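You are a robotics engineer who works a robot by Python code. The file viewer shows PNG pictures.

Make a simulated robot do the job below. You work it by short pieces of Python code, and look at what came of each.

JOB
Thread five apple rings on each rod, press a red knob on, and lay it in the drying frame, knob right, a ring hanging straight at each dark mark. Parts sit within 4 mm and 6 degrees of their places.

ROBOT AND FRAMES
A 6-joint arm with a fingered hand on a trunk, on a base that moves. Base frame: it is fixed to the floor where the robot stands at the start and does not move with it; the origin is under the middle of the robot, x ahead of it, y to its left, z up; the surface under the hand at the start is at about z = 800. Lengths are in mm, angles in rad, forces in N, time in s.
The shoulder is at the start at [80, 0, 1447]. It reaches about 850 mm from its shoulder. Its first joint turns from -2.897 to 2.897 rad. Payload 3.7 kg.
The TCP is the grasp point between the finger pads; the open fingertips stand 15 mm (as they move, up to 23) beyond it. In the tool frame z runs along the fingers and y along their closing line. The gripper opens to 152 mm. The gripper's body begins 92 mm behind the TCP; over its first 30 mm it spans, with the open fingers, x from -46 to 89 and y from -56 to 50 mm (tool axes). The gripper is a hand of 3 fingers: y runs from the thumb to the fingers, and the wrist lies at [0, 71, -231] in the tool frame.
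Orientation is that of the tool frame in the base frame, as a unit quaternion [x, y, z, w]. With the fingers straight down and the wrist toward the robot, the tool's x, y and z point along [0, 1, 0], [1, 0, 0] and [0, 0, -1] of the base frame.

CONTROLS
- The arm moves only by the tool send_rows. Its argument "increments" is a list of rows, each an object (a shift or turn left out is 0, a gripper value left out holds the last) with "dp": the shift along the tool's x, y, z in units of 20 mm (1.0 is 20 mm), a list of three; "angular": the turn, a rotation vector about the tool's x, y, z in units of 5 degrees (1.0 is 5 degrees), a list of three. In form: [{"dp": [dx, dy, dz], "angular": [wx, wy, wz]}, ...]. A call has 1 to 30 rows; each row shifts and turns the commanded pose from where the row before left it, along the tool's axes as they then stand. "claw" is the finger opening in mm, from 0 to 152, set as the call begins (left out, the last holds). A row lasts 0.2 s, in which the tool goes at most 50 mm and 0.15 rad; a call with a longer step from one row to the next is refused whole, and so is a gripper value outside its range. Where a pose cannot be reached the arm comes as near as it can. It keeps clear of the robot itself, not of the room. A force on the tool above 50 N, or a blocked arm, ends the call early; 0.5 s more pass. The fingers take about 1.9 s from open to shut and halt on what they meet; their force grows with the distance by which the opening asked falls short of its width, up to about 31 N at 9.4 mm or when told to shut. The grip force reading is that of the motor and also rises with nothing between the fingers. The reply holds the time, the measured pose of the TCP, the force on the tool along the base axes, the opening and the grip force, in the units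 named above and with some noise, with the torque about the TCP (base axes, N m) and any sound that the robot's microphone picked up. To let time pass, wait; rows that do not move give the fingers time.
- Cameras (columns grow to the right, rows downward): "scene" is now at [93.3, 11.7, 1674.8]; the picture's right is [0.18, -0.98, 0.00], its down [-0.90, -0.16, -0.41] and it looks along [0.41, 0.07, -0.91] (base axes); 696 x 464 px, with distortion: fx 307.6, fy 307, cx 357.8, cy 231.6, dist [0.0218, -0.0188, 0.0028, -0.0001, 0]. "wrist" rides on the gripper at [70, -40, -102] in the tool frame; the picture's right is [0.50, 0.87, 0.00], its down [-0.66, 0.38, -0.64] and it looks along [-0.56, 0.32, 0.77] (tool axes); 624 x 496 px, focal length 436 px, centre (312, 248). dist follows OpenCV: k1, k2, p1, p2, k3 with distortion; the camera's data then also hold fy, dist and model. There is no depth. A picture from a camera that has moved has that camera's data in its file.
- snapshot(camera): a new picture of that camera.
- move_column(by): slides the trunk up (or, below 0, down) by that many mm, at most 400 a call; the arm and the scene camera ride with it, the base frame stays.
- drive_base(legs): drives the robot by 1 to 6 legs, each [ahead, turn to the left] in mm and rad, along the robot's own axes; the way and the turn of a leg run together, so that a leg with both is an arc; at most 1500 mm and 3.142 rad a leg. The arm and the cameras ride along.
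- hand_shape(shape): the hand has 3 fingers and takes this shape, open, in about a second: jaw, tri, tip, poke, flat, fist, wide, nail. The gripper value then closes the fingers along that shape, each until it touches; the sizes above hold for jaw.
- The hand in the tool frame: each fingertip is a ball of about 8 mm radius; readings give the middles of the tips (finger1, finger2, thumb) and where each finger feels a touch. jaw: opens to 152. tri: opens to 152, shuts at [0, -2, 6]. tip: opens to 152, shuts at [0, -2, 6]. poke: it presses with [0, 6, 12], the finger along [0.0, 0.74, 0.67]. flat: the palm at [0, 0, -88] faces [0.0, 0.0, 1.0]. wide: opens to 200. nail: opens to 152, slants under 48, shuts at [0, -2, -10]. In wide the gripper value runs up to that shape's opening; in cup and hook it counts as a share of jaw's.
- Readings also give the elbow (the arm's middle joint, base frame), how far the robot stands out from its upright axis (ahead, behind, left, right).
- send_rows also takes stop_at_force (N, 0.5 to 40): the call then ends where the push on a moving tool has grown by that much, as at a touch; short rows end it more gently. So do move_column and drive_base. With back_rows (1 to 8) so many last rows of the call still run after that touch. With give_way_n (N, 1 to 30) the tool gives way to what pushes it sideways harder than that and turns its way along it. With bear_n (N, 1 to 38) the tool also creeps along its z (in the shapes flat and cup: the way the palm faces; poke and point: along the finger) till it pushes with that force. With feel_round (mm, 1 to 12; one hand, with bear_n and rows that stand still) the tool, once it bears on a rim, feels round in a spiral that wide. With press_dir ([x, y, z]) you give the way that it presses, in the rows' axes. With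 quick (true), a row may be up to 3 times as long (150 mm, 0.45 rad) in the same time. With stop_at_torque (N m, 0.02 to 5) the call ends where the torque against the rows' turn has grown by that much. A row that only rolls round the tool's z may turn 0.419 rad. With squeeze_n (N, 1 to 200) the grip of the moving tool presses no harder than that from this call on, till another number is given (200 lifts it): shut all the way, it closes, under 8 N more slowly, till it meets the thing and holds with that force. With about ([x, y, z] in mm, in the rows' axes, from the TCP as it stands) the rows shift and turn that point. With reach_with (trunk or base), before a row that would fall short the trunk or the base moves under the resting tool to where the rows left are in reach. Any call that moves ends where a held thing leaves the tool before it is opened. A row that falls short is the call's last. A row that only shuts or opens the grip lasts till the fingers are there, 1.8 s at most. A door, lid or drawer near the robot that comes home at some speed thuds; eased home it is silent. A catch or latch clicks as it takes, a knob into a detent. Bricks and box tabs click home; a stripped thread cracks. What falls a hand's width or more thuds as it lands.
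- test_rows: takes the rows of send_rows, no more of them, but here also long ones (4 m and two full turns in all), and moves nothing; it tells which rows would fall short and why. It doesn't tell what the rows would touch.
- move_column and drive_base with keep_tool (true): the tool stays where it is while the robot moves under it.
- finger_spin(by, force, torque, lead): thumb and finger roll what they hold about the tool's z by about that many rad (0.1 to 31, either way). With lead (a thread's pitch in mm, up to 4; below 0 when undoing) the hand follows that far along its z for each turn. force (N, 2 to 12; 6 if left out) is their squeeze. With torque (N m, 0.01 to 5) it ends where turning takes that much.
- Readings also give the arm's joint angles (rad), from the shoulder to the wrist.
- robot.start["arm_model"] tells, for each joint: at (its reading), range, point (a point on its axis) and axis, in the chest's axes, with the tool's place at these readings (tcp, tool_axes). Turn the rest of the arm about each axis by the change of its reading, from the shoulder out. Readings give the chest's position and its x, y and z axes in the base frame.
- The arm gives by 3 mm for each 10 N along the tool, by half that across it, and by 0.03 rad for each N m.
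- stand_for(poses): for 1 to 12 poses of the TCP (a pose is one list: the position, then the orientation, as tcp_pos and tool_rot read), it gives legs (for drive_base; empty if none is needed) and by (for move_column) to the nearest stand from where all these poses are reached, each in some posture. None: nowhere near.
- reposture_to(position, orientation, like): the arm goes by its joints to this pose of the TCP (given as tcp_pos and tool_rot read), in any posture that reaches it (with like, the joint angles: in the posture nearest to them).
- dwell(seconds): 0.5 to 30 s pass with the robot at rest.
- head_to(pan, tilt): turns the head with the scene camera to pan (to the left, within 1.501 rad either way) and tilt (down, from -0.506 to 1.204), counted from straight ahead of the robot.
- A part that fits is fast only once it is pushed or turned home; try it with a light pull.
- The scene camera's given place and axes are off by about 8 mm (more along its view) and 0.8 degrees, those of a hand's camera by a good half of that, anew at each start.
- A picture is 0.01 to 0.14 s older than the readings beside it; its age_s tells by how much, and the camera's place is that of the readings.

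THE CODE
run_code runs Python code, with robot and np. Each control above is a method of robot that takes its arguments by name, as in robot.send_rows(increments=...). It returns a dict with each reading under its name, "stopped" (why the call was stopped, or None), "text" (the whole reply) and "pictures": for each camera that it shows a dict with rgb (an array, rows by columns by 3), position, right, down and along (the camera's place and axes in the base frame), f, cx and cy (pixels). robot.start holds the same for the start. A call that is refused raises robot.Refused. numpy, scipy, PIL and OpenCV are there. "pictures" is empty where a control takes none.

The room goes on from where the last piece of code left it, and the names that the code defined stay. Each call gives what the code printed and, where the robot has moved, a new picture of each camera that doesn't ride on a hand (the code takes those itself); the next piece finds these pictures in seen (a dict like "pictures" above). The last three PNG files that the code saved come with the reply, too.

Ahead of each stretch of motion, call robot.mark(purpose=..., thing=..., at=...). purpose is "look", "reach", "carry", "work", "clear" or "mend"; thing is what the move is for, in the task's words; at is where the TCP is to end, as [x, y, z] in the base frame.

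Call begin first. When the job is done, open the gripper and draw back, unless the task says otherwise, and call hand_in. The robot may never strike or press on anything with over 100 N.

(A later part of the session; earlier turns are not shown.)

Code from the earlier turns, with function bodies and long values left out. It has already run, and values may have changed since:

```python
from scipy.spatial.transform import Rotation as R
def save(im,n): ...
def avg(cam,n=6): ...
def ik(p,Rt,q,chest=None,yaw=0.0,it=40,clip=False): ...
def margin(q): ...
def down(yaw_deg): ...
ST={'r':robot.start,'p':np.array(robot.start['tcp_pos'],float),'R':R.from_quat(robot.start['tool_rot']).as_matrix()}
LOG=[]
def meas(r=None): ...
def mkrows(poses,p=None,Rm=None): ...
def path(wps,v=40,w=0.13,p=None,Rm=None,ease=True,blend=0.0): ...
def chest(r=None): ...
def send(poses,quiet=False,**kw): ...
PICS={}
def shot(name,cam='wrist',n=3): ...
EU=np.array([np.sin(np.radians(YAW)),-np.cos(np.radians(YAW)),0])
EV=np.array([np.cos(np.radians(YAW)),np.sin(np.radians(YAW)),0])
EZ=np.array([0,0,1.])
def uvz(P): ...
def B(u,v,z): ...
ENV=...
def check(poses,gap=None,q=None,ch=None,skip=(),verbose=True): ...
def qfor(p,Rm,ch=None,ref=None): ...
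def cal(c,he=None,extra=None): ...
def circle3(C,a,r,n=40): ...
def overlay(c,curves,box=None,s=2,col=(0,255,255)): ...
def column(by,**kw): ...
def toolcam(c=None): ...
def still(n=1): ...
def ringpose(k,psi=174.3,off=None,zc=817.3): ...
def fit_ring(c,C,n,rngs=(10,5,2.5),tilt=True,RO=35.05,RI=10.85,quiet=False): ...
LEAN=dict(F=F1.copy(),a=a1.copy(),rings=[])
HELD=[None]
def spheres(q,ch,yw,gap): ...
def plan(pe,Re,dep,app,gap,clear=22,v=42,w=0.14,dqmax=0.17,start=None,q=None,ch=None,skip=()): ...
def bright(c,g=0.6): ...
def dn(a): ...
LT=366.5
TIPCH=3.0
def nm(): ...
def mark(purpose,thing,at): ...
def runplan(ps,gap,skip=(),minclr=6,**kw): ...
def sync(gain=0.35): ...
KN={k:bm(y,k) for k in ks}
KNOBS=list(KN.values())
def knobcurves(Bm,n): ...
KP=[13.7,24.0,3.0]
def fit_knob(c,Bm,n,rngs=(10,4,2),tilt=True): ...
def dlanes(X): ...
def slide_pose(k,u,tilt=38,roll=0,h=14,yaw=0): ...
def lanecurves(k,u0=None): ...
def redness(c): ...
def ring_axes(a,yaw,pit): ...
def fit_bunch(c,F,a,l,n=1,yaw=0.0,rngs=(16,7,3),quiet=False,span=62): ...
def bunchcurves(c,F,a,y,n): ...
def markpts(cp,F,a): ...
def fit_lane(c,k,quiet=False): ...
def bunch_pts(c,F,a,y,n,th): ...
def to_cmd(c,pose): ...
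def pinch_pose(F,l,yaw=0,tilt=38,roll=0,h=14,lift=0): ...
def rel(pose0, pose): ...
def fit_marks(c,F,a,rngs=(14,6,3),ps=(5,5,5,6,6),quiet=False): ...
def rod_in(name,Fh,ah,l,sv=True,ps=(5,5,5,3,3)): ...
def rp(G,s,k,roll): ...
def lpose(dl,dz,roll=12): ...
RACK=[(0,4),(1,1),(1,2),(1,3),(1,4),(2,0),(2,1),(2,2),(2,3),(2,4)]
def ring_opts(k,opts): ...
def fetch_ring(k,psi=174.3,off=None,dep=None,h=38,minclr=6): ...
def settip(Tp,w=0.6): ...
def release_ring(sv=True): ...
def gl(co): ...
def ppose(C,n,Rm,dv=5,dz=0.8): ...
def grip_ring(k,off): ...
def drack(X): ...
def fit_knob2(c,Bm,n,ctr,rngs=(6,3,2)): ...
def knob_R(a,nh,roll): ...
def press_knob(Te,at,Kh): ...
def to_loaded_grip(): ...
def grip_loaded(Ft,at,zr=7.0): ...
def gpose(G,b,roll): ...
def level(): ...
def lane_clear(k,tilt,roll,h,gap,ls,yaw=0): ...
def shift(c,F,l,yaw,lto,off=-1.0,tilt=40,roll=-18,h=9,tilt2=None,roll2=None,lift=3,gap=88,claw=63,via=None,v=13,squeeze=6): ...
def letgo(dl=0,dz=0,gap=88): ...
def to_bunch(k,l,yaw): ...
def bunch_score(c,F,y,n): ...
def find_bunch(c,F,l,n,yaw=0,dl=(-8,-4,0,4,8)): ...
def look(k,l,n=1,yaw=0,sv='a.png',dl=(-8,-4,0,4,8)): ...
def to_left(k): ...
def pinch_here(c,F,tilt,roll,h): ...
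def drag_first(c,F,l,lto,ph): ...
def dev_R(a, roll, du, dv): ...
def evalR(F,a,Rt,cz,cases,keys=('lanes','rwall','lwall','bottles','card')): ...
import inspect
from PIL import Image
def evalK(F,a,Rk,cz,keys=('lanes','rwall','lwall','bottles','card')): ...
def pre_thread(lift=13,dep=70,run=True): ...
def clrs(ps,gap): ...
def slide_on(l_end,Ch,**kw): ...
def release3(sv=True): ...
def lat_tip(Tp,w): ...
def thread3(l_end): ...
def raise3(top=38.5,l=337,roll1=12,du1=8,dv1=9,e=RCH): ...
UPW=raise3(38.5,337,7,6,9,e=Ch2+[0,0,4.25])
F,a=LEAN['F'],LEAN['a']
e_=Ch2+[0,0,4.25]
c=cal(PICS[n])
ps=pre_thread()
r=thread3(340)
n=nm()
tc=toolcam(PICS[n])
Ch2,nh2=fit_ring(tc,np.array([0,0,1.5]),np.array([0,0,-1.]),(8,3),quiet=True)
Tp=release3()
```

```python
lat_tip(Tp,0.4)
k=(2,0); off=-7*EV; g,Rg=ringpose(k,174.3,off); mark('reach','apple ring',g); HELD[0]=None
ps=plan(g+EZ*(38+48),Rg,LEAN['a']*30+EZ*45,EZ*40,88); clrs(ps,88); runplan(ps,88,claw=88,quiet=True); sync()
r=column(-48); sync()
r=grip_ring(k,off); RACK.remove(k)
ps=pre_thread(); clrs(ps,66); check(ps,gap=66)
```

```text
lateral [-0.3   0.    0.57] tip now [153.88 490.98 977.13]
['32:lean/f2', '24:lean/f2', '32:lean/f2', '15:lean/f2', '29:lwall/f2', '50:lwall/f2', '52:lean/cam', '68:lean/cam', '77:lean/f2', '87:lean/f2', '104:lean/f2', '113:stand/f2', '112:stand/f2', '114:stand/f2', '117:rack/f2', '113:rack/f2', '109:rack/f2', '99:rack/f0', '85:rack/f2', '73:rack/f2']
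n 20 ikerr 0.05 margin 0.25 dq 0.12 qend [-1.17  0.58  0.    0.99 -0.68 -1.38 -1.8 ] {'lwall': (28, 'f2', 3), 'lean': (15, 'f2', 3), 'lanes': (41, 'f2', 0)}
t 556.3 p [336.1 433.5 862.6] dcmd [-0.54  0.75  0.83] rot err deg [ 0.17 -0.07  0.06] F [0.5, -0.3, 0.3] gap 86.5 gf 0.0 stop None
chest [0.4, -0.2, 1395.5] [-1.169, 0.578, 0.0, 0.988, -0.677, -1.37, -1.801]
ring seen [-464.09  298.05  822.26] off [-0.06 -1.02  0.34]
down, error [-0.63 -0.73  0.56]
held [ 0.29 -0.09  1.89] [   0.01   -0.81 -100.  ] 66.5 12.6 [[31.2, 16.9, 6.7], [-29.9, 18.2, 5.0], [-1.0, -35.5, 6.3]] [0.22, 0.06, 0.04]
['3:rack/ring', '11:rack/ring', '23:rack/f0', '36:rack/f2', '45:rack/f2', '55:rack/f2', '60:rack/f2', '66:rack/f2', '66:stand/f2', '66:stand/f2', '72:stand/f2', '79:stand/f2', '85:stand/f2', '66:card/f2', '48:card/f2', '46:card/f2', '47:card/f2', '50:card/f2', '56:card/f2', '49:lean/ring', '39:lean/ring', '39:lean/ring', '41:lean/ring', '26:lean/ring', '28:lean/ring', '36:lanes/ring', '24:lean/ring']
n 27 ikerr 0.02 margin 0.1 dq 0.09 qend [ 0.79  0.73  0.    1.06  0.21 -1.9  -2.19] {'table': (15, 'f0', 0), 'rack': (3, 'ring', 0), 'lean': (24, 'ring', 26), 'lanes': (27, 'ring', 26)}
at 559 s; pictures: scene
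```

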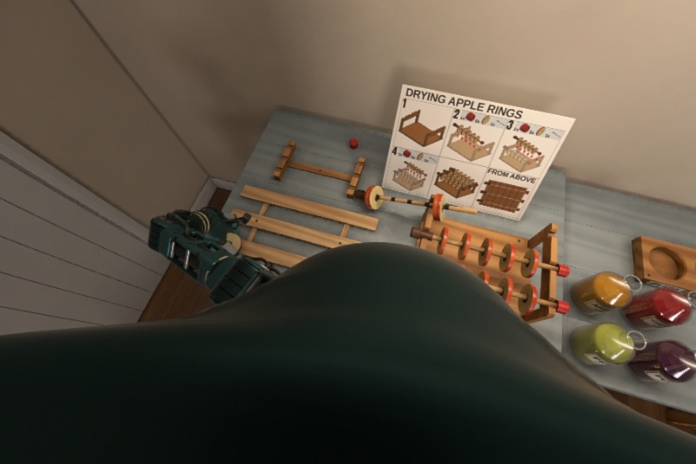

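```python
r=thread3(340); assert not r['stopped'] and np.linalg.norm(r['ft_force'])<4
n=nm(); shot(n,n=1); Image.fromarray(PICS[n]['rgb']).save('b.png')
tc=toolcam(PICS[n]); Ch2,nh2=fit_ring(tc,np.array([0,0,1.5]),np.array([0,0,-1.]),(8,3),quiet=True); print('ring in hand',Ch2,nh2*100)
assert -0.5<Ch2[2]<4 and np.hypot(*nh2[:2])<0.1
Tp=release3(); LEAN['rings']=[59,68,268,277,286]
s=avg('scene',3); Image.fromarray(s['rgb'][110:320,290:590]).resize((1200,840),Image.LANCZOS).save('s.png')
```

```text
n 27 ikerr 0.02 margin 0.1 dq 0.09 qend [ 0.79  0.73  0.    1.06  0.21 -1.9  -2.19] {'table': (15, 'f0', 0), 'rack': (3, 'ring', 0), 'lean': (24, 'ring', 26), 'lanes': (27, 'ring', 26)}
ring in hand [-0.03 -0.26  1.94] [   0.1    -0.82 -100.  ]
t 566.6 p [ 479.9 -180.6  963.9] dcmd [-0.89 -0.8  -0.63] rot err deg [-0.34  0.12 -0.17] F [0.1, 1.0, -0.6] gap 66.1 gf 11.8 stop None
   {'touch': [[30.6, 16.8, 5.8], [-30.6, 18.0, 4.9], [-0.8, -34.8, 6.3]], "joints allow a turn about the tool's z of": [0.524, -1.047]}
ring in hand [-0.04 -0.27  1.88] [  -0.06   -0.71 -100.  ]
tip fit n [0, 3, 9] y [ 0.06 -0.45 -0.03  0.45 -1.22] sd [1.39 0.59 0.38 1.12 0.69] med 0.29
tip [154.03 491.41 977.17] moved [0.14 0.43 0.03]
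at 569 s; pictures: scene, b.png, a.png, s.png
```

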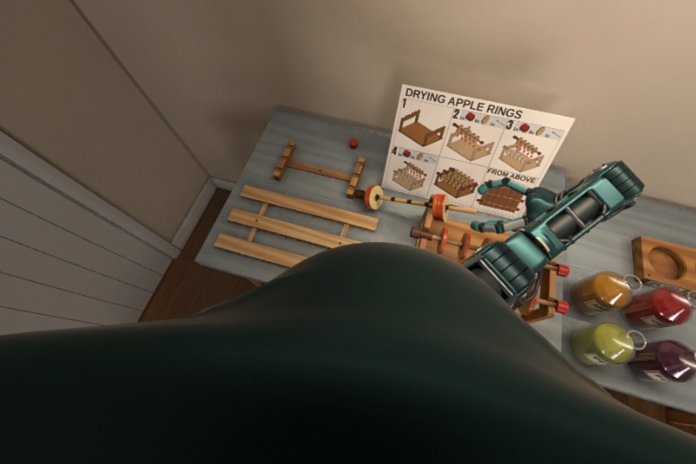

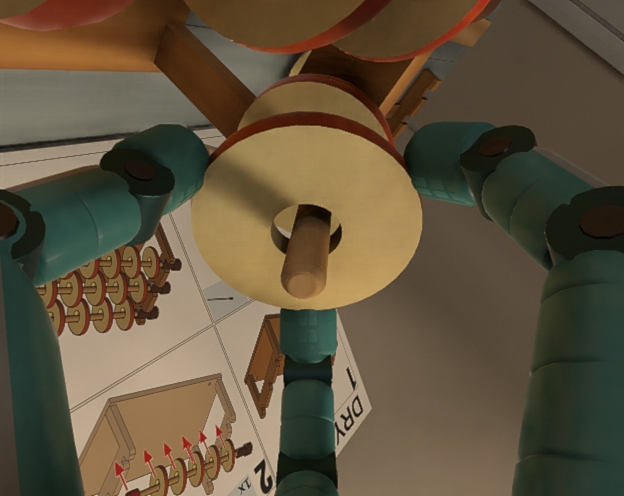

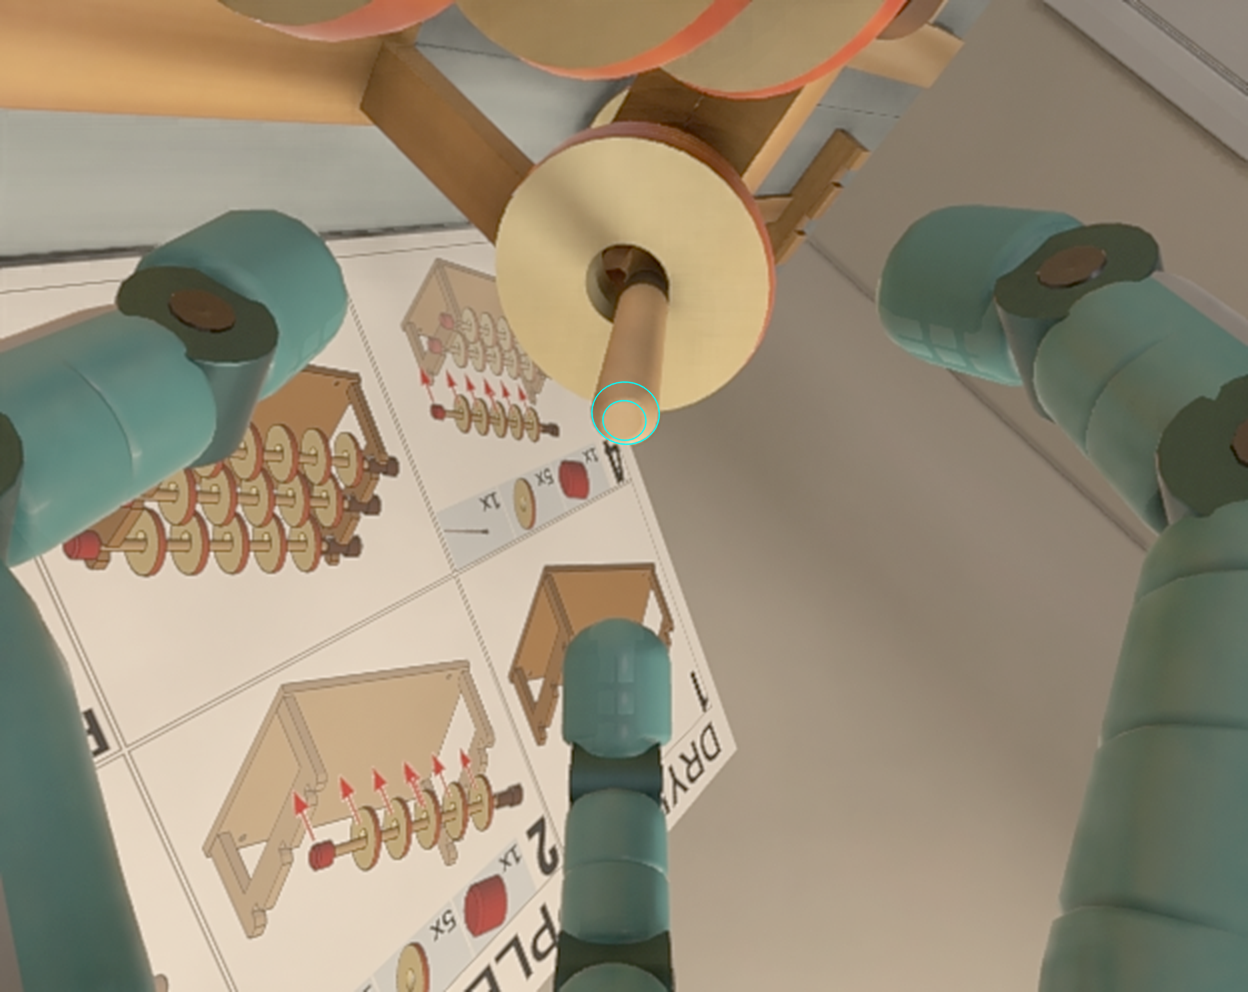

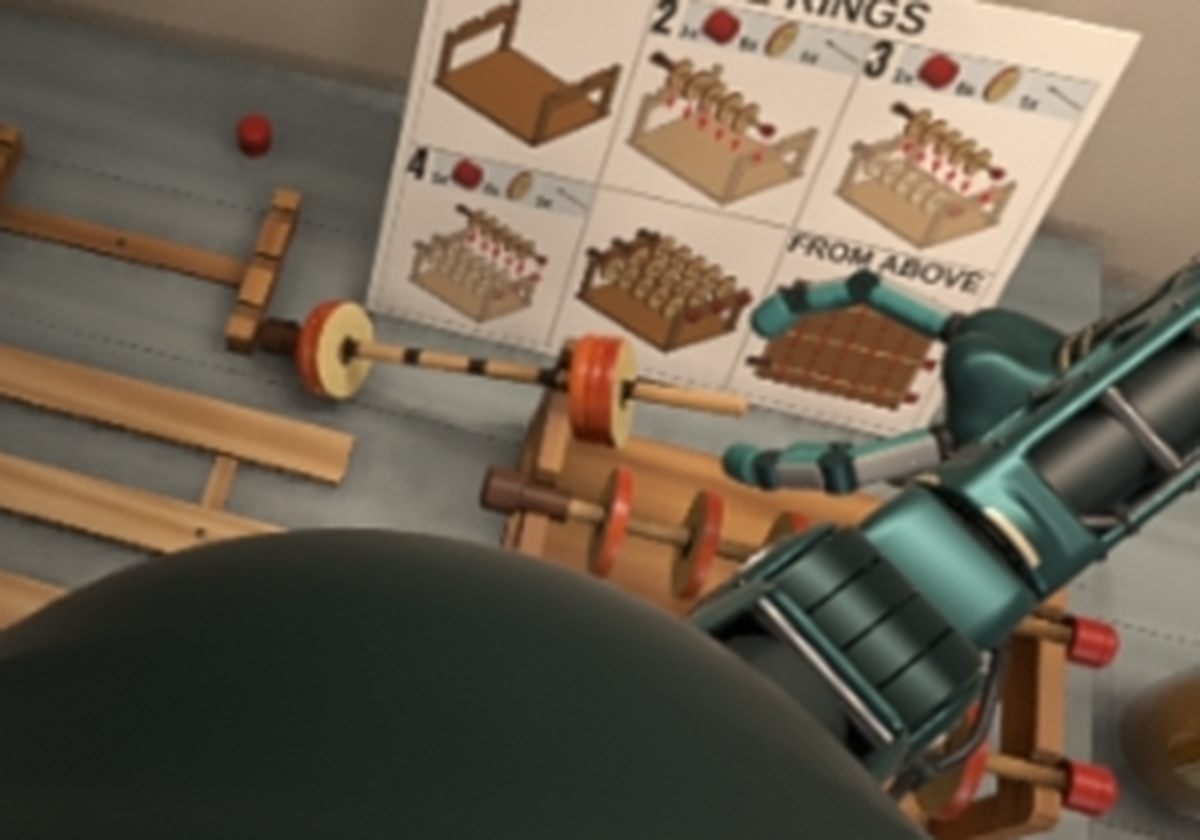

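```python
lat_tip(Tp,0.4)
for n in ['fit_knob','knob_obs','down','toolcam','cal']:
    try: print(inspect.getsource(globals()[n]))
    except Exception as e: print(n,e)
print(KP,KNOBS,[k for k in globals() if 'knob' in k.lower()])
import re
idx=[i for i,t in enumerate(LOG) if 'snap' in t]; print(idx,len(LOG))
for t in LOG[idx[-1]-14:idx[-1]+2]:
    d=dict(re.findall(r'^([^:\n]+): (.*)$',t,flags=re.M)); p=np.array(eval(d['tcp_pos']))
    print(d['clock'],uvz(p).round(1),d['finger_gap'],d['grasp_force'],d['ft_force'],d.get('chest position'),d.get('fingertips'),d.get('heard'),d.get('stopped'))
```

```text
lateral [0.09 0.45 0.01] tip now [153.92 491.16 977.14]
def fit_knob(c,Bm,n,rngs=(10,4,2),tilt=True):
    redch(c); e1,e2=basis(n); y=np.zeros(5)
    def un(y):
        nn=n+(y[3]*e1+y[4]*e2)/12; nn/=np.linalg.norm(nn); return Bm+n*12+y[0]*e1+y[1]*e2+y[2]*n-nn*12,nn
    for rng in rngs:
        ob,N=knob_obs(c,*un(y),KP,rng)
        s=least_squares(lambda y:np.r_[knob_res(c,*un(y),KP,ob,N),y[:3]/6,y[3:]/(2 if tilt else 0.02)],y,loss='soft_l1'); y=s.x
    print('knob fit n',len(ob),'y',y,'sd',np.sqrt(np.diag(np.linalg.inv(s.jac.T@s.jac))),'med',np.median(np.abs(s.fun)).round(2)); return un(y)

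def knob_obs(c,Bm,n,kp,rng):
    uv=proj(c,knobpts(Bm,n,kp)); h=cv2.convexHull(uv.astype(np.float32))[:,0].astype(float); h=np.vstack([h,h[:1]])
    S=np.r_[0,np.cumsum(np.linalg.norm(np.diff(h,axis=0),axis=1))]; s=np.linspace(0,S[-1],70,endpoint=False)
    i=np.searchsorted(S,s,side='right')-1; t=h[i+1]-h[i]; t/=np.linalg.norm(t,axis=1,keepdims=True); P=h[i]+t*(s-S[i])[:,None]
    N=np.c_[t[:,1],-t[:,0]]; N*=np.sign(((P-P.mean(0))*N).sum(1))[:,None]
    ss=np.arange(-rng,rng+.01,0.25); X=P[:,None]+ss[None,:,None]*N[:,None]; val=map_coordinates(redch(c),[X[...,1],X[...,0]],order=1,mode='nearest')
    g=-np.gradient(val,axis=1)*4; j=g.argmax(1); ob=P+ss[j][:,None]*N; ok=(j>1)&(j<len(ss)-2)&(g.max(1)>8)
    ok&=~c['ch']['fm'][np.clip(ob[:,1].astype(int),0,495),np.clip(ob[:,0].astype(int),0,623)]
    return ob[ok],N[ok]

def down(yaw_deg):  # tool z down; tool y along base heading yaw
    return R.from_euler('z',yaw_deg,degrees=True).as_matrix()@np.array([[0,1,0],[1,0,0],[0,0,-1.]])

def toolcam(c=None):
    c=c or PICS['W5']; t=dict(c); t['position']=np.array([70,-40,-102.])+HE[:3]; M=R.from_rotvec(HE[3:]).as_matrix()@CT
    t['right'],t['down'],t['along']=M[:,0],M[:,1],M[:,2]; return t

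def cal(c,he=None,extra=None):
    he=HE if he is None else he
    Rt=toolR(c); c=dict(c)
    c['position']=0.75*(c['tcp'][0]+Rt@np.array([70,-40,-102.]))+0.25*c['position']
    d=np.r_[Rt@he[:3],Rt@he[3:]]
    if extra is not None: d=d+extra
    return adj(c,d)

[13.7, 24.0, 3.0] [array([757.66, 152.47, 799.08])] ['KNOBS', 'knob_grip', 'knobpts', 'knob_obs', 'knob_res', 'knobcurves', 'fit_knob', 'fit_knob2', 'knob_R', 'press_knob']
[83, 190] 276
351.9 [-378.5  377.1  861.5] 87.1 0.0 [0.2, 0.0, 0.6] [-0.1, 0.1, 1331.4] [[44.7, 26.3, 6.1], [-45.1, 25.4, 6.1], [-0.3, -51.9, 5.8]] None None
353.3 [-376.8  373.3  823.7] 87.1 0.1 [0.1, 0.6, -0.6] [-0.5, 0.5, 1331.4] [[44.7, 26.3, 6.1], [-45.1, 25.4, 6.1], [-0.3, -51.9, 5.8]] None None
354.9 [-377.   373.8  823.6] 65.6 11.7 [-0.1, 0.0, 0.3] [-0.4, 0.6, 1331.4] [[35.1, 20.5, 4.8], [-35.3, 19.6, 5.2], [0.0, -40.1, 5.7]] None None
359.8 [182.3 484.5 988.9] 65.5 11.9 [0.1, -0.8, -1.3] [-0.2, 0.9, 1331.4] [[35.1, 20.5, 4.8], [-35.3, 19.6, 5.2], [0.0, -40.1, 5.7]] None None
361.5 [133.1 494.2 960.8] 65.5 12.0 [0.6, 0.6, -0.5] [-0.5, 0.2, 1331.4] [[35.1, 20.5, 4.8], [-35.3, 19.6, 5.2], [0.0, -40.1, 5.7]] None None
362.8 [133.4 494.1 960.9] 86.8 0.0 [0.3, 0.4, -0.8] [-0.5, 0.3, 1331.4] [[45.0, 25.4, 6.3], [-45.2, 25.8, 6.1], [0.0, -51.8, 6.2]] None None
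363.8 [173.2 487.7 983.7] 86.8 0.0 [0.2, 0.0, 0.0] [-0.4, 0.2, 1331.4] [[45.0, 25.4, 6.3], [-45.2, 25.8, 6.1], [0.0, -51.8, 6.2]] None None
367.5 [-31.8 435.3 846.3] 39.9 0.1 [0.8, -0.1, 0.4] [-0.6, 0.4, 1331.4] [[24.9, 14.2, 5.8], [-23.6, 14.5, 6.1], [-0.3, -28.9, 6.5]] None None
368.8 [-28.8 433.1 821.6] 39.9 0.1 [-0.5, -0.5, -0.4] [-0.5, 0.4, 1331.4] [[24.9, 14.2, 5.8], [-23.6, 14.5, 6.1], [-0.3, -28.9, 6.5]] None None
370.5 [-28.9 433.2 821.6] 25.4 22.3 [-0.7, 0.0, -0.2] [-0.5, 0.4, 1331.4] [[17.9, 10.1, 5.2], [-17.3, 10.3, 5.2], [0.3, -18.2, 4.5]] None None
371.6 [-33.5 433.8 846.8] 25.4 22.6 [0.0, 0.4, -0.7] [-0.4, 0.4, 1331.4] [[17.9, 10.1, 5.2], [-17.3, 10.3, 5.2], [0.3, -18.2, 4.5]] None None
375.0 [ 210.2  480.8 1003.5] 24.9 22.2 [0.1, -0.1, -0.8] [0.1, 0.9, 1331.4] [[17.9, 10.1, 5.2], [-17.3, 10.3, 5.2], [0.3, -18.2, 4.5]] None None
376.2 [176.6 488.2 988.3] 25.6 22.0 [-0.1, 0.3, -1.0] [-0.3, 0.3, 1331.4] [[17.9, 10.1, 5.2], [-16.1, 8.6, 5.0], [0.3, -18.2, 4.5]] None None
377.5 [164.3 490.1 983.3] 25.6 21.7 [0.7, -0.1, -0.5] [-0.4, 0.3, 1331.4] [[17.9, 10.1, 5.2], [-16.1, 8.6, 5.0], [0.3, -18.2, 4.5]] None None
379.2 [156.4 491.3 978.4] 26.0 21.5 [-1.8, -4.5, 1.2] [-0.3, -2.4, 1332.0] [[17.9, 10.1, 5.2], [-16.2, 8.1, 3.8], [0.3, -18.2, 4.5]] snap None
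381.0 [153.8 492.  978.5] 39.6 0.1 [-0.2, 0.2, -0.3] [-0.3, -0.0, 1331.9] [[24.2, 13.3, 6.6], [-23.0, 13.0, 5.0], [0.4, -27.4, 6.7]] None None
at 569 s; pictures: none, as the robot has not moved
```

```python
for t in LOG[idx[0]-12:idx[0]+2]:
    d=dict(re.findall(r'^([^:\n]+): (.*)$',t,flags=re.M)); p=np.array(eval(d['tcp_pos'])); Rm=R.from_quat(eval(d['tool_rot'])).as_matrix()
    print(d['clock'],uvz(p).round(1),uvz(Rm[:,2]).round(2),d['finger_gap'],d['grasp_force'],d['ft_force'],d.get('chest position'),d.get('fingertips'),d.get('heard'),d.get('stopped'))
c_,yw=chest()
def kg(psi,tv,tu,h=14.3):
    Rg=R.from_rotvec(np.radians(tv)*EU+np.radians(tu)*EV*-1).as_matrix()@down(psi)
    return KN['far']+EZ*h-Rg[:,2]*6,Rg
for cz in (1130,1160,1190,1220,1250):
  for psi,tv,tu in ((168,10,-3),(168,10,0),(175,10,0),(168,13,0),(168,7,0),(150,10,0),(190,10,0)):
    g,Rg=kg(psi,tv,tu); c1=c_*[1,1,0]+[0,0,cz]; q=qfor(g,Rg,c1); 
    if q is None: continue
    q2=qfor(g+EZ*40,Rg,c1); n_,X,rr=spheres(q,c1,yw,40)
    print(cz,psi,tv,tu,round(margin(q),2),q.round(2),None if q2 is None else round(margin(q2),2),{k:round(float((f(X)-rr).min()),1) for k,f in ENV.items() if (f(X)-rr).min()<45 and k!='knobs'})
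```

```text
142.6 [172.3 485.  984.2] [-0.88  0.18 -0.44] 87.0 0.0 [0.4, -0.9, -0.3] [-1.1, -0.9, 1244.9] [[45.0, 25.5, 5.9], [-44.7, 25.6, 6.5], [0.5, -51.8, 6.0]] None None
146.1 [-217.3  696.9  953.7] [ 0.1   0.09 -0.99] 46.3 0.1 [-1.0, -0.8, 0.1] [-1.1, -1.3, 1245.0] [[26.8, 16.3, 6.1], [-27.1, 16.0, 5.3], [0.2, -30.1, 6.2]] None None
147.7 [-218.3  695.5  860.2] [ 0.1   0.09 -0.99] 46.3 0.0 [0.0, -0.2, 0.1] [0.3, 0.5, 1152.8] [[26.8, 16.3, 6.1], [-27.1, 16.0, 5.3], [0.2, -30.1, 6.2]] None None
149.3 [-160.   731.   844.4] [ 0.1   0.09 -0.99] 46.3 0.0 [0.0, 0.1, -0.4] [0.6, 0.6, 1152.8] [[26.8, 16.3, 6.1], [-27.1, 16.0, 5.3], [0.2, -30.1, 6.2]] None None
150.4 [-156.9  732.4  820.1] [ 0.1   0.09 -0.99] 46.3 0.0 [0.1, 0.6, 0.3] [0.7, 0.5, 1152.8] [[26.8, 16.3, 6.1], [-27.1, 16.0, 5.3], [0.2, -30.1, 6.2]] None None
152.2 [-157.   732.5  819.9] [ 0.1   0.09 -0.99] 25.4 21.7 [0.0, 0.1, 0.2] [0.7, 0.5, 1152.8] [[17.7, 9.3, 5.0], [-16.0, 9.0, 5.8], [0.1, -18.1, 4.2]] None None
153.6 [-218.1  695.4  862. ] [ 0.1   0.1  -0.99] 25.4 21.9 [-0.1, 0.2, -0.5] [0.7, 0.8, 1152.8] [[15.4, 10.1, 3.6], [-16.0, 9.0, 5.8], [0.1, -18.1, 4.2]] None None
156.8 [-218.1  695.  1051.1] [ 0.09  0.09 -0.99] 25.2 22.4 [-1.2, -0.6, -0.3] [0.3, -0.7, 1338.4] [[15.4, 10.1, 3.6], [-16.0, 9.0, 5.8], [0.1, -18.1, 4.2]] None None
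160.1 [ 207.3  477.1 1003. ] [-0.88  0.19 -0.44] 25.3 22.2 [-0.5, -0.4, -0.1] [0.5, -0.4, 1338.5] [[16.0, 9.1, 4.8], [-16.0, 9.0, 5.8], [0.1, -18.1, 4.2]] None None
161.4 [174.8 485.1 987.9] [-0.88  0.19 -0.44] 25.3 21.9 [0.5, 0.2, -0.1] [-0.0, -1.1, 1338.5] [[16.0, 9.1, 4.8], [-16.0, 9.0, 5.8], [0.1, -18.1, 4.2]] None None
162.9 [166.9 486.8 984.6] [-0.88  0.19 -0.44] 25.3 22.2 [0.4, 0.4, -0.3] [0.1, -1.1, 1338.5] [[16.0, 9.1, 4.8], [-16.0, 9.0, 5.8], [0.1, -18.1, 4.2]] None None
164.6 [157.7 488.4 979.2] [-0.88  0.19 -0.44] 25.3 21.7 [0.2, 0.1, -0.5] [-0.0, -1.1, 1338.4] [[16.0, 9.1, 4.8], [-16.0, 9.0, 5.8], [0.1, -18.1, 4.2]] None None
166.3 [152.2 489.7 976.4] [-0.88  0.19 -0.44] 26.0 21.8 [-0.2, -1.2, 1.3] [-0.6, 0.6, 1338.9] [[16.0, 9.1, 4.8], [-16.0, 9.0, 5.8], [0.1, -18.1, 4.2]] snap None
167.6 [152.9 490.3 975.9] [-0.88  0.19 -0.44] 37.4 0.0 [0.1, -0.6, -0.3] [-0.1, 0.9, 1338.8] [[22.8, 14.5, 5.8], [-24.4, 13.8, 6.5], [0.2, -26.2, 6.0]] None None
1130 168 10 -3 0.46 [-0.28  1.15  0.    0.6  -0.39 -0.96 -2.54] 0.41 {'table': 1.0, 'stand': 14.8}
1130 168 10 0 0.47 [-0.3   1.19  0.    0.51 -0.46 -0.94 -2.5 ] 0.43 {'table': 2.2, 'stand': 15.4}
1130 175 10 0 0.32 [-0.28  1.16  0.    0.59 -0.35 -0.93 -2.68] 0.27 {'table': 2.6, 'stand': 19.1}
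1130 168 13 0 0.48 [-0.3   1.1   0.    0.68 -0.47 -0.98 -2.52] 0.42 {'table': 1.4, 'stand': 13.6}
1130 190 10 0 -0.05 [-0.25  1.12  0.    0.66 -0.12 -0.92 -3.06] -0.07 {'table': 1.6, 'stand': 9.7}
1160 168 10 -3 0.44 [-0.28  1.15  0.    0.48 -0.42 -0.85 -2.48] 0.45 {'table': 1.0, 'stand': 14.8}
1160 168 10 0 0.22 [-0.3   1.25  0.    0.25 -0.54 -0.77 -2.38] 0.48 {'table': 2.2, 'stand': 15.3}
1160 175 10 0 0.38 [-0.28  1.16  0.    0.45 -0.39 -0.82 -2.63] 0.3 {'table': 2.6, 'stand': 19.1}
1160 168 13 0 0.54 [-0.3   1.1   0.    0.58 -0.51 -0.88 -2.46] 0.46 {'table': 1.4, 'stand': 13.6}
1160 190 10 0 -0.04 [-0.25  1.12  0.    0.56 -0.13 -0.81 -3.04] -0.06 {'table': 1.6, 'stand': 9.7}
1190 168 13 0 0.35 [-0.3   1.13  0.    0.38 -0.59 -0.74 -2.34] 0.52 {'table': 1.4, 'stand': 13.6}
1190 190 10 0 0.0 [-0.25  1.17  0.    0.33 -0.15 -0.64 -3.  ] -0.04 {'table': 1.6, 'stand': 9.7}
at 569 s; pictures: none, as the robot has not moved
```

```python
F,a=LEAN['F'],LEAN['a']
def evalK2(Rg,nh,roll,cz,h=15.3):
    Rk=knob_R(a,nh,roll); Kh_=np.array([0,0,6.])-nh*h
    c0=c_*[1,1,0]+[0,0,cz]; mg=9; out={}; q=None
    for l,gap in ((LT+44,25),(LT,25),(349,25),(349,38),(367,38)):
        HELD[0]=None; P=F+a*l-Rk@Kh_
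        q=qfor(P,Rk,c0) if q is None else ik(P,Rk,q,c0,yw)[0]
        if q is None: return -9,{}
        n_,X,rr=spheres(q,c0,yw,gap); mg=min(mg,margin(q))
        for k in ('lanes','card'):
            dd=ENV[k](X)-rr; j=dd.argmin()
            if k not in out or dd[j]<out[k][0]: out[k]=(round(float(dd[j]),1),n_[j],round(l))
    return round(float(mg),2),out
for psi,tv,tu in ((168,10,-3),(168,10,0),(168,13,0),(168,10,-7),(168,8,-6),(160,9,-5)):
    g,Rg=kg(psi,tv,tu); nh_=Rg.T@EZ; print(psi,tv,tu,nh_.round(2),[(cz,None if (q:=qfor(g,Rg,c_*[1,1,0]+[0,0,cz])) is None else round(margin(q),2)) for cz in (1130,1160,1180)])
    for cz in (1390,1420):
        print('   ',cz,[(roll,)+(lambda o:(o[0],o[1].get('lanes')))(evalK2(Rg,nh_,roll,cz)) for roll in (-8,0,8,16)])
```

```text
168 10 -3 [-0.07 -0.17 -0.98] [(1130, np.float64(0.46)), (1160, np.float64(0.44)), (1180, np.float64(0.2))]
    1390 [(-8, -0.03, (14.9, 'f2', 349)), (0, 0.02, (19.2, 'f2', 349)), (8, 0.08, (24.3, 'f2', 349)), (16, 0.15, (16.5, 'cam', 349))]
    1420 [(-8, 0.07, (14.9, 'f2', 349)), (0, 0.12, (19.2, 'f2', 349)), (8, 0.18, (24.3, 'f2', 349)), (16, 0.24, (16.5, 'cam', 349))]
168 10 0 [-0.02 -0.17 -0.98] [(1130, np.float64(0.47)), (1160, np.float64(0.22)), (1180, None)]
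    1390 [(-8, -0.02, (16.7, 'f2', 349)), (0, 0.02, (21.3, 'f2', 349)), (8, 0.07, (26.5, 'f2', 349)), (16, 0.13, (19.0, 'cam', 349))]
    1420 [(-8, 0.08, (16.7, 'f2', 349)), (0, 0.12, (21.3, 'f2', 349)), (8, 0.17, (26.5, 'f2', 349)), (16, 0.23, (19.0, 'cam', 349))]
168 13 0 [-0.02 -0.22 -0.97] [(1130, np.float64(0.48)), (1160, np.float64(0.54)), (1180, np.float64(0.44))]
    1390 [(-8, -0.04, (18.8, 'f2', 349)), (0, 0.01, (23.0, 'f2', 349)), (8, 0.06, (27.8, 'f2', 349)), (16, 0.13, (24.6, 'cam', 349))]
    1420 [(-8, 0.06, (18.8, 'f2', 349)), (0, 0.1, (23.0, 'f2', 349)), (8, 0.16, (27.8, 'f2', 349)), (16, 0.22, (24.6, 'cam', 349))]
168 10 -7 [-0.14 -0.16 -0.98] [(1130, np.float64(0.43)), (1160, np.float64(0.47)), (1180, np.float64(0.46))]
    1390 [(-8, -0.04, (12.5, 'f2', 349)), (0, 0.03, (16.5, 'f2', 349)), (8, 0.09, (21.3, 'f2', 349)), (16, 0.17, (13.6, 'cam', 349))]
    1420 [(-8, 0.06, (12.5, 'f2', 349)), (0, 0.12, (16.5, 'f2', 349)), (8, 0.19, (21.3, 'f2', 349)), (16, 0.26, (13.6, 'cam', 349))]
168 8 -6 [-0.12 -0.13 -0.98] [(1130, np.float64(0.44)), (1160, np.float64(0.37)), (1180, None)]
    1390 [(-8, -0.02, (11.8, 'f2', 349)), (0, 0.03, (16.1, 'f2', 349)), (8, 0.1, (21.4, 'f2', 349)), (16, 0.16, (10.6, 'cam', 349))]
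    1420 [(-8, 0.07, (11.8, 'f2', 349)), (0, 0.13, (16.1, 'f2', 349)), (8, 0.19, (21.4, 'f2', 349)), (16, 0.26, (10.6, 'cam', 349))]
160 9 -5 [-0.12 -0.13 -0.98] [(1130, np.float64(0.45)), (1160, None), (1180, None)]
    1390 [(-8, -0.03, (11.8, 'f2', 349)), (0, 0.03, (16.1, 'f2', 349)), (8, 0.1, (21.3, 'f2', 349)), (16, 0.17, (10.8, 'cam', 349))]
    1420 [(-8, 0.07, (11.8, 'f2', 349)), (0, 0.13, (16.1, 'f2', 349)), (8, 0.19, (21.3, 'f2', 349)), (16, 0.26, (10.8, 'cam', 349))]
at 569 s; pictures: none, as the robot has not moved
```

```python
g,Rg=kg(168,10,-3,h=15.0); DZ=1150-chest()[0][2]; print(DZ,uvz(g))
pre=g-Rg[:,2]*32
ps=plan(pre-EZ*DZ,Rg,LEAN['a']*30+EZ*55,B(30,-40,0),70,clear=30); clrs(ps,88); sq=check(ps,gap=44); print(np.array([uvz(p) for p,_ in ps]).round())
q=sq[-1,:7]; c_,yw=chest()
for dz in np.linspace(0,DZ,8):
    n_,X,rr=spheres(q,c_+[0,0,dz],yw,44); print(round(dz),{k:(round(float((f(X)-rr).min())),n_[(f(X)-rr).argmin()]) for k,f in ENV.items() if (f(X)-rr).min()<70})
print(robot.test_rows(increments=mkrows(ps))['text'])
```

```text
-246.0 [-226.66  737.73  819.98]
['38:lean/f2', '41:lean/f2', '61:lean/f0', '77:lean/f0', '80:card/f2', '62:card/f2', '47:card/f2', '35:card/f2', '27:card/f2', '24:card/f2', '35:card/f2', '69:card/f2', '93:backwall/f2', '82:backwall/f2', '78:backwall/f2']
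n 15 ikerr 0.04 margin 0.08 dq 0.16 qend [-0.28  1.12  0.    0.72 -0.37 -1.04 -2.58] {'card': (39, 'f2', 9), 'lean': (22, 'f2', 0)}
[[ 172.  497. 1004.]
 [ 156.  526. 1024.]
 [ 134.  555. 1037.]
 [ 107.  582. 1047.]
 [  78.  606. 1057.]
 [  46.  628. 1066.]
 [  12.  648. 1075.]
 [ -24.  665. 1084.]
 [ -60.  679. 1092.]
 [ -98.  691. 1100.]
 [-135.  700. 1106.]
 [-171.  707. 1109.]
 [-204.  716. 1107.]
 [-221.  728. 1098.]
 [-225.  732. 1097.]]
0 {}
-35 {}
-70 {'card': (66, 'cam')}
-105 {'card': (39, 'cam')}
-141 {'card': (25, 'cam')}
-176 {'card': (24, 'cam')}
-211 {'table': (68, 'f0'), 'stand': (51, 'f0'), 'card': (28, 'cam'), 'knobs': (50, 'f0')}
-246 {'table': (33, 'f0'), 'stand': (27, 'f0'), 'card': (36, 'cam'), 'knobs': (22, 'f0')}
every row is in reach
fingertips at the last pose, as now bent (base frame): [[718.0, 113.0, 1085.0], [736.0, 201.0, 1091.0], [802.0, 141.0, 1101.0]]
at 569 s; pictures: scene
```

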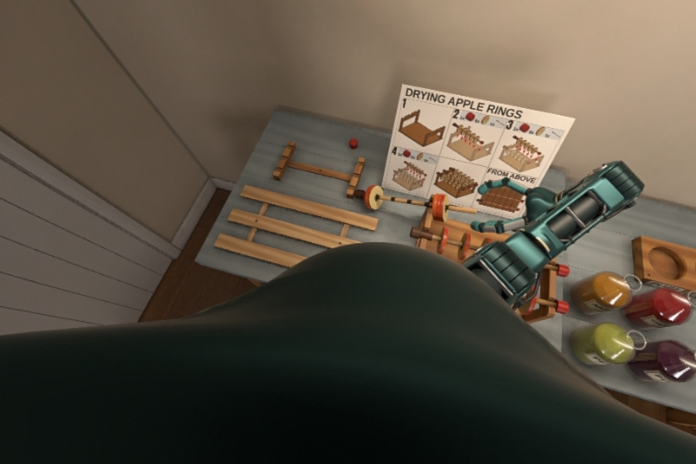

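```python
pre=g-Rg[:,2]*32-EU*10
mark('reach','red knob',g)
ps=plan(pre-EZ*DZ,Rg,LEAN['a']*30+EZ*55,B(30,-40,0),70,clear=32); clrs(ps,70)
r=runplan(ps,60,claw=44); sync()
r=column(float(DZ),); sync()
n=nm(); shot(n,n=3); c=cal(PICS[n]); Bk,nk=fit_knob(c,KN['far'],EZ,tilt=False); print(uvz(Bk),uvz(KN['far']))
save(overlay(bright(c),knobcurves(Bk,nk,KP)) if True else None,'a.png')
```

```text
['31:lean/f2', '41:lean/f2', '66:lean/f0', '88:lean/f0', '82:card/f2', '65:card/f2', '50:card/f2', '38:card/f2', '33:card/f2', '32:card/f2', '43:card/f2', '73:card/f2', '93:backwall/f2', '85:backwall/f2', '81:backwall/f2']
n 15 ikerr 0.04 margin 0.08 dq 0.14 qend [-0.29  1.14  0.    0.67 -0.39 -1.02 -2.55] {'card': (35, 'f2', 9), 'lean': (28, 'f2', 0)}
t 572.2 p [ 751.5  162.3 1100.2] dcmd [-0.4   1.19  2.75] rot err deg [ 0.09 -0.01  0.19] F [0.4, 0.3, -0.1] gap 45.3 gf 0.1 stop None
   {"joints allow a turn about the tool's z of": [0.349, -0.349]}
t 575.6 p [751.3 162.6 854.1] dcmd [-0.46  1.07  1.69] rot err deg [ 0.22 -0.19  0.06] F [0.4, 0.5, 0.6] gap 45.3 gf 0.0 stop None
chest [1.1, -0.4, 1149.6] [-0.291, 1.133, 0.0, 0.691, -0.379, -1.035, -2.555]
knob fit n 67 y [-0.22 -0.75  0.03  0.01  0.01] sd [0.06 0.14 0.26 0.02 0.02] med 0.5
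[-227.65  739.17  799.11] [-226.97  738.77  799.08]
Traceback (most recent call last):
  File "code199", line 7, in <module>
    save(overlay(bright(c),knobcurves(Bk,nk,KP)) if True else None,'a.png')
                           ~~~~~~~~~~^^^^^^^^^^
TypeError: knobcurves() takes 2 positional arguments but 3 were given
at 576 s; pictures: scene
```

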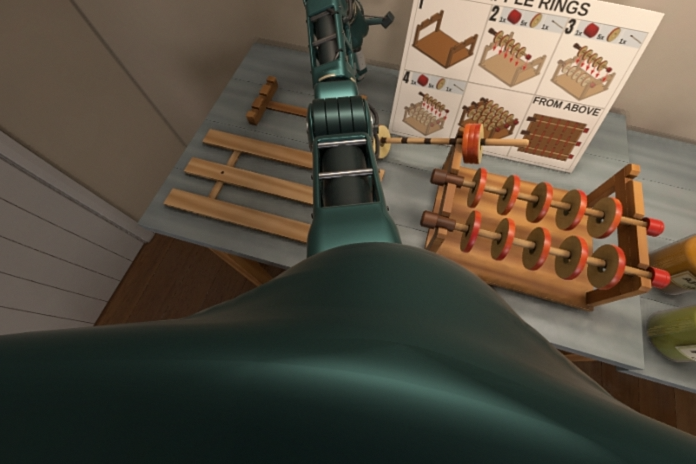

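```python
p,Rm=meas(); Kt=Rm.T@(Bk-p); nt=Rm.T@EZ
want=np.array([0.5,0.2,6.])-nt*15.0       # knob base in the tool frame at the grip
d=ST['R']@(Kt-want); print(uvz(d))
p1=ST['p']+d
ps=path([(p1-ST['R'][:,2]*18,None),(p1,None)],v=12); r=send(ps+[ps[-1]],stop_at_force=None) if False else send(ps+[ps[-1]])
n=nm(); shot(n,n=3); tc=toolcam(PICS[n]); Kh,nh=fit_knob(tc,want,nt,tilt=False); print('base',Kh,'want',want,'err',Kh-want, 'tcp',uvz(meas()[0]))
save(overlay(bright(tc),knobcurves(Kh,nh)),'a.png')
```

```text
[  8.74   6.85 -34.01]
t 576.9 p [755.2 151.8 818.9] dcmd [-2.34 -0.72 -0.1 ] rot err deg [ 0.18  0.03 -0.03] F [-0.7, 0.9, -0.1] gap 45.3 gf 0.0 stop None
   {"joints allow a turn about the tool's z of": [0.175, -0.349]}
knob fit n 52 y [-1.31  0.95  0.02  0.   -0.01] sd [0.15 0.04 0.21 0.02 0.02] med 0.47
base [ 0.09  2.27 20.92] want [ 1.64  2.74 20.74] err [-1.55 -0.46  0.18] tcp [-226.06  736.39  818.9 ]
at 577 s; pictures: scene, a.png
```

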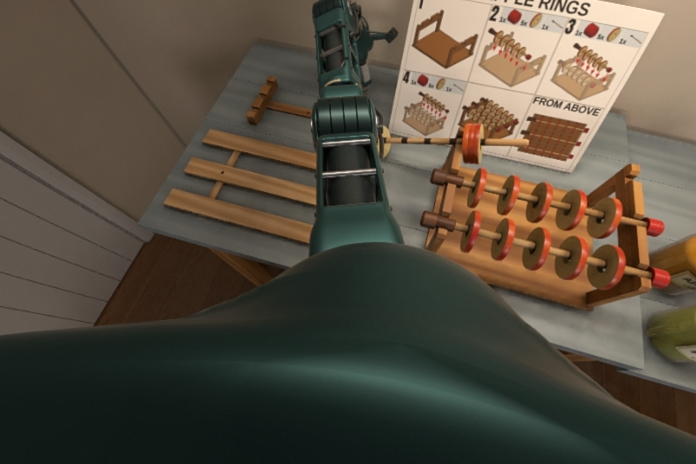

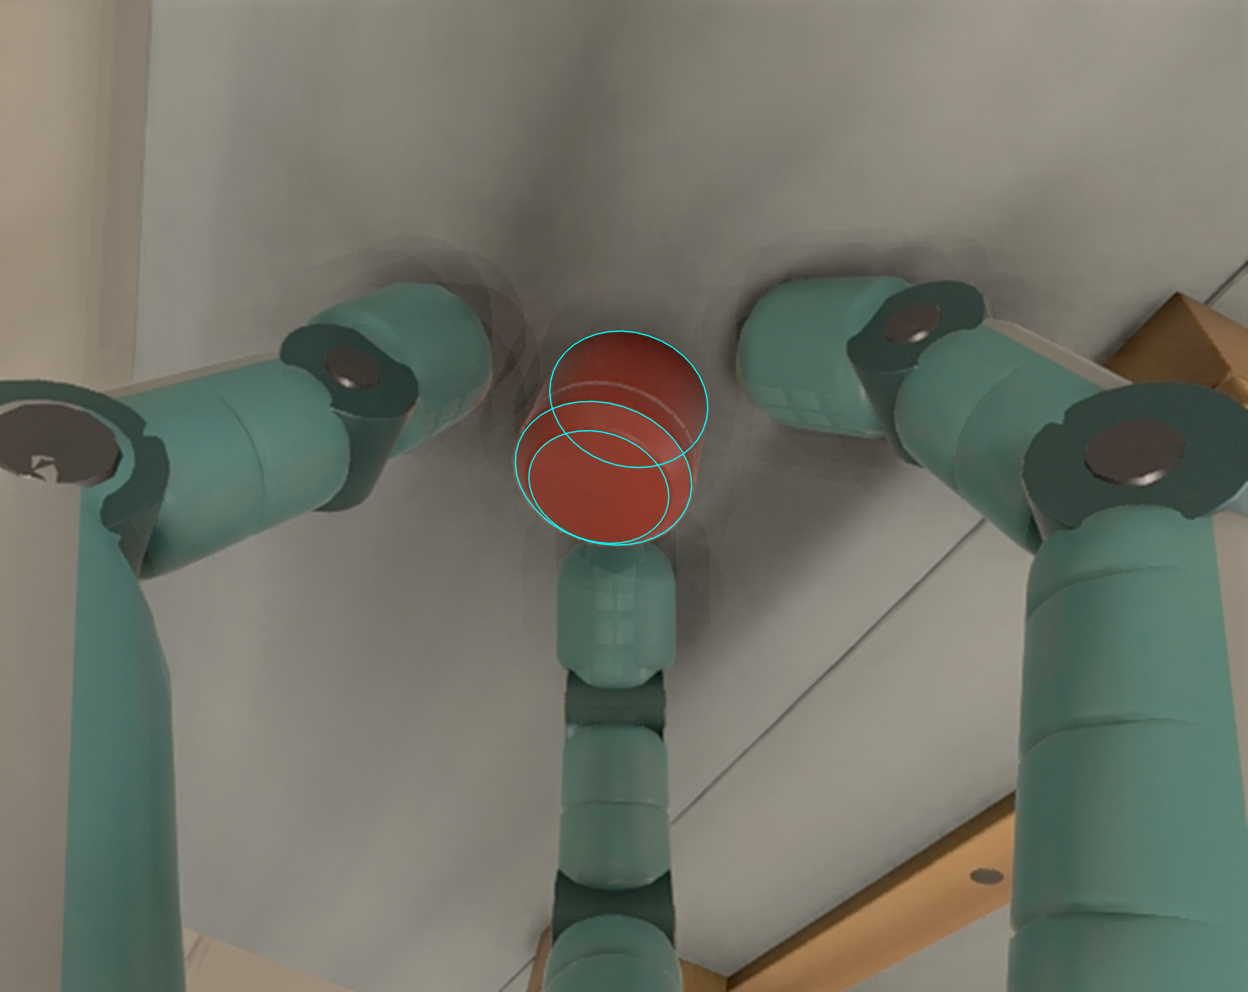

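```python
r=send(still(6),claw=12,squeeze_n=22); print(r['fingertips']); HELD[0]='knob'; KNOBS.clear()
n=nm(); shot(n,n=3); tc=toolcam(PICS[n]); Kh,nh=fit_knob2(tc,Kh+[1,0.4,0],nh,[0.7,0.2])
save(overlay(bright(tc),knobcurves(Kh,nh)),'a.png')
q=np.array(ST['r']['joint angles']); c_,yw=chest()
for dz in np.linspace(0,250,8):
    n_,X,rr=spheres(q,c_+[0,0,dz],yw,26); print(round(dz),{k:(round(float((f(X)-rr).min())),n_[(f(X)-rr).argmin()]) for k,f in ENV.items() if (f(X)-rr).min()<70})
```

```text
t 578.9 p [755.  152.  818.4] dcmd [-2.54 -0.52 -0.6 ] rot err deg [ 0.18  0.03 -0.03] F [1.0, -0.4, -0.8] gap 24.2 gf 22.2 stop None
   {'mean force': [-0.05, -0.16, 0.18], 'touch': [[13.5, 6.7, 7.0], [-11.4, 7.3, 4.1], [0.0, -13.2, 3.3]], "joints allow a turn about the tool's z of": [0.175, -0.349]}
[[16.8, 10.5, 5.1], [-15.5, 9.2, 5.2], [0.3, -18.3, 4.3]]
knob [ 1.11  2.26 19.64] [-0.02 -0.09 -1.  ] axis at tips [0.76 0.85] med 0.38
0 {'table': (-5, 'knob'), 'stand': (18, 'f0'), 'card': (51, 'cam')}
36 {'table': (31, 'knob'), 'stand': (38, 'f0'), 'card': (38, 'cam')}
71 {'table': (67, 'knob'), 'stand': (63, 'f0'), 'card': (28, 'cam')}
107 {'card': (23, 'cam')}
143 {'card': (24, 'cam')}
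179 {'card': (42, 'cam')}
214 {}
250 {}
at 579 s; pictures: scene, a.png
```

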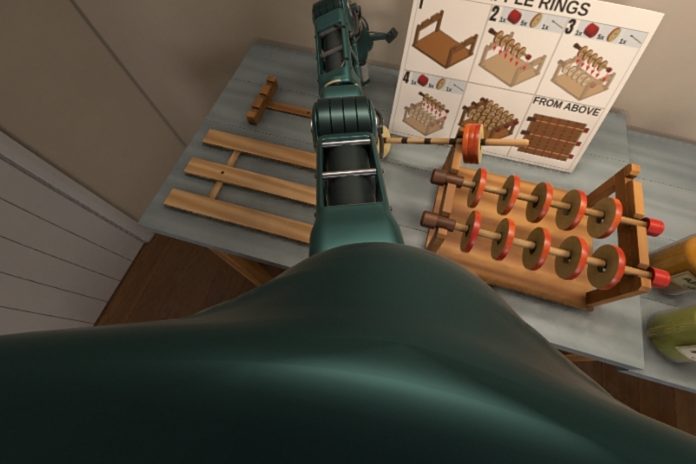

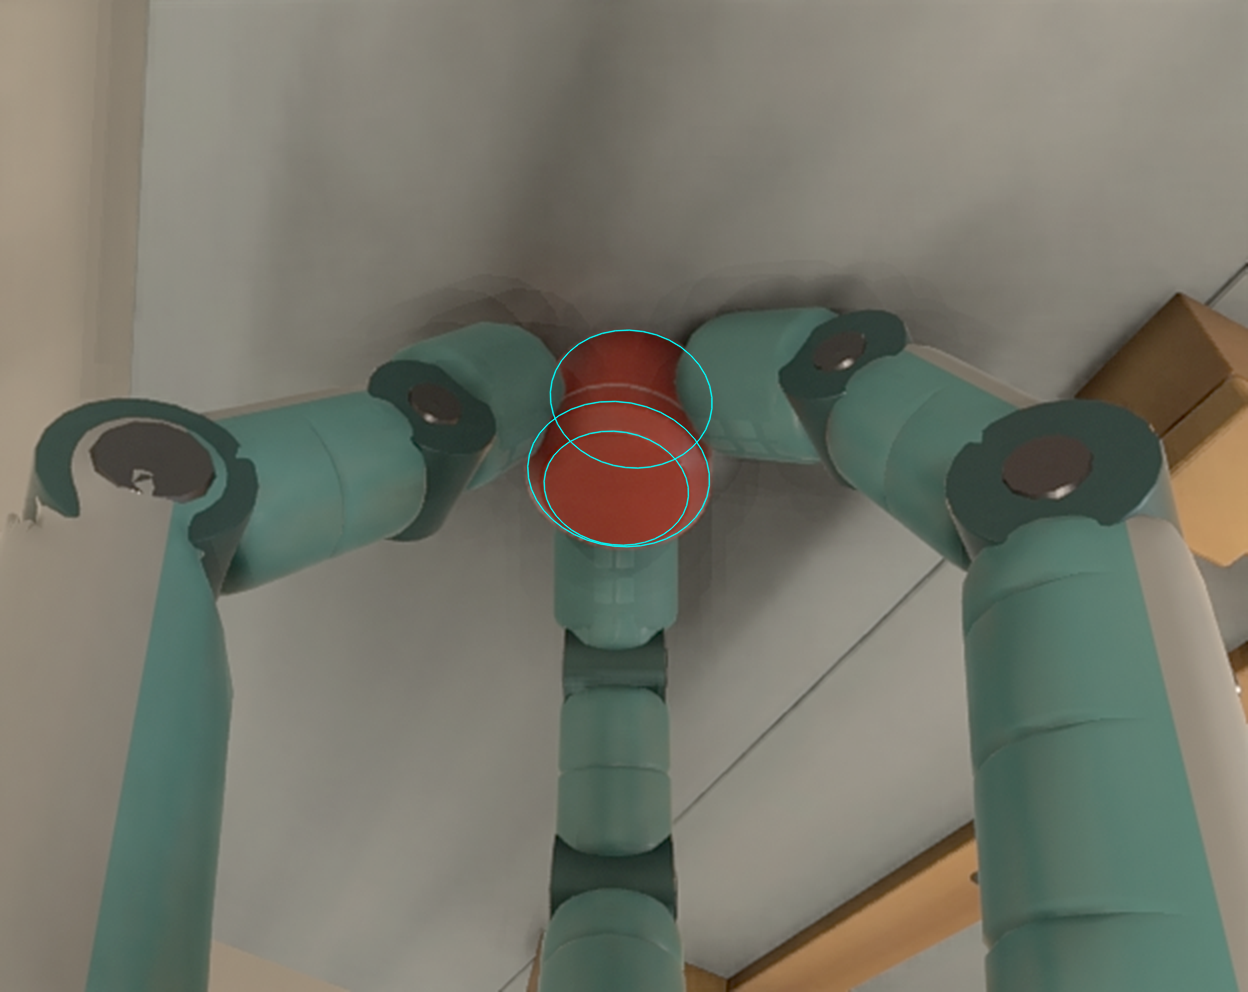

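```python
mark('carry','red knob',LEAN['F']+LEAN['a']*(LT+20))
r=column(250); sync(); assert 22<r['finger_gap']<28
n=nm(); shot(n,n=3); tc=toolcam(PICS[n]); Kh,nh=fit_knob2(tc,Kh,nh,[0.7,0.2])
save(overlay(bright(tc),knobcurves(Kh,nh)),'a.png')
F,a=LEAN['F'],LEAN['a']; c_,yw=chest()
print([(roll,)+evalK2(None,nh,roll,c_[2],h=Kh[2]-6) for roll in (0,4,8,12)])
```

```text
t 582.6 p [ 755.3  151.9 1068.6] dcmd [-2.24 -0.62 -0.4 ] rot err deg [ 0.18  0.03 -0.03] F [-0.2, 0.2, 0.3] gap 24.2 gf 21.8 stop None
   {'touch': [[13.1, 6.4, 6.3], [-10.2, 6.3, 5.6], [0.5, -12.5, 3.6]]}
chest [1.7, 0.8, 1398.4] [-0.272, 1.133, 0.0, 0.564, -0.396, -0.911, -2.519]
knob [ 1.53  1.98 19.19] [-0.05 -0.08 -1.  ] axis at tips [0.8  0.85] med 0.26
[(0, 0.08, {'lanes': (16.8, 'f2', 349), 'card': (160.8, 'f1', 349)}), (4, 0.1, {'lanes': (19.7, 'f2', 349), 'card': (163.1, 'f1', 349)}), (8, 0.13, {'lanes': (15.8, 'cam', 349), 'card': (164.4, 'f2', 349)}), (12, 0.16, {'lanes': (10.8, 'cam', 349), 'card': (162.7, 'f2', 349)})]
at 583 s; pictures: scene, a.png
```

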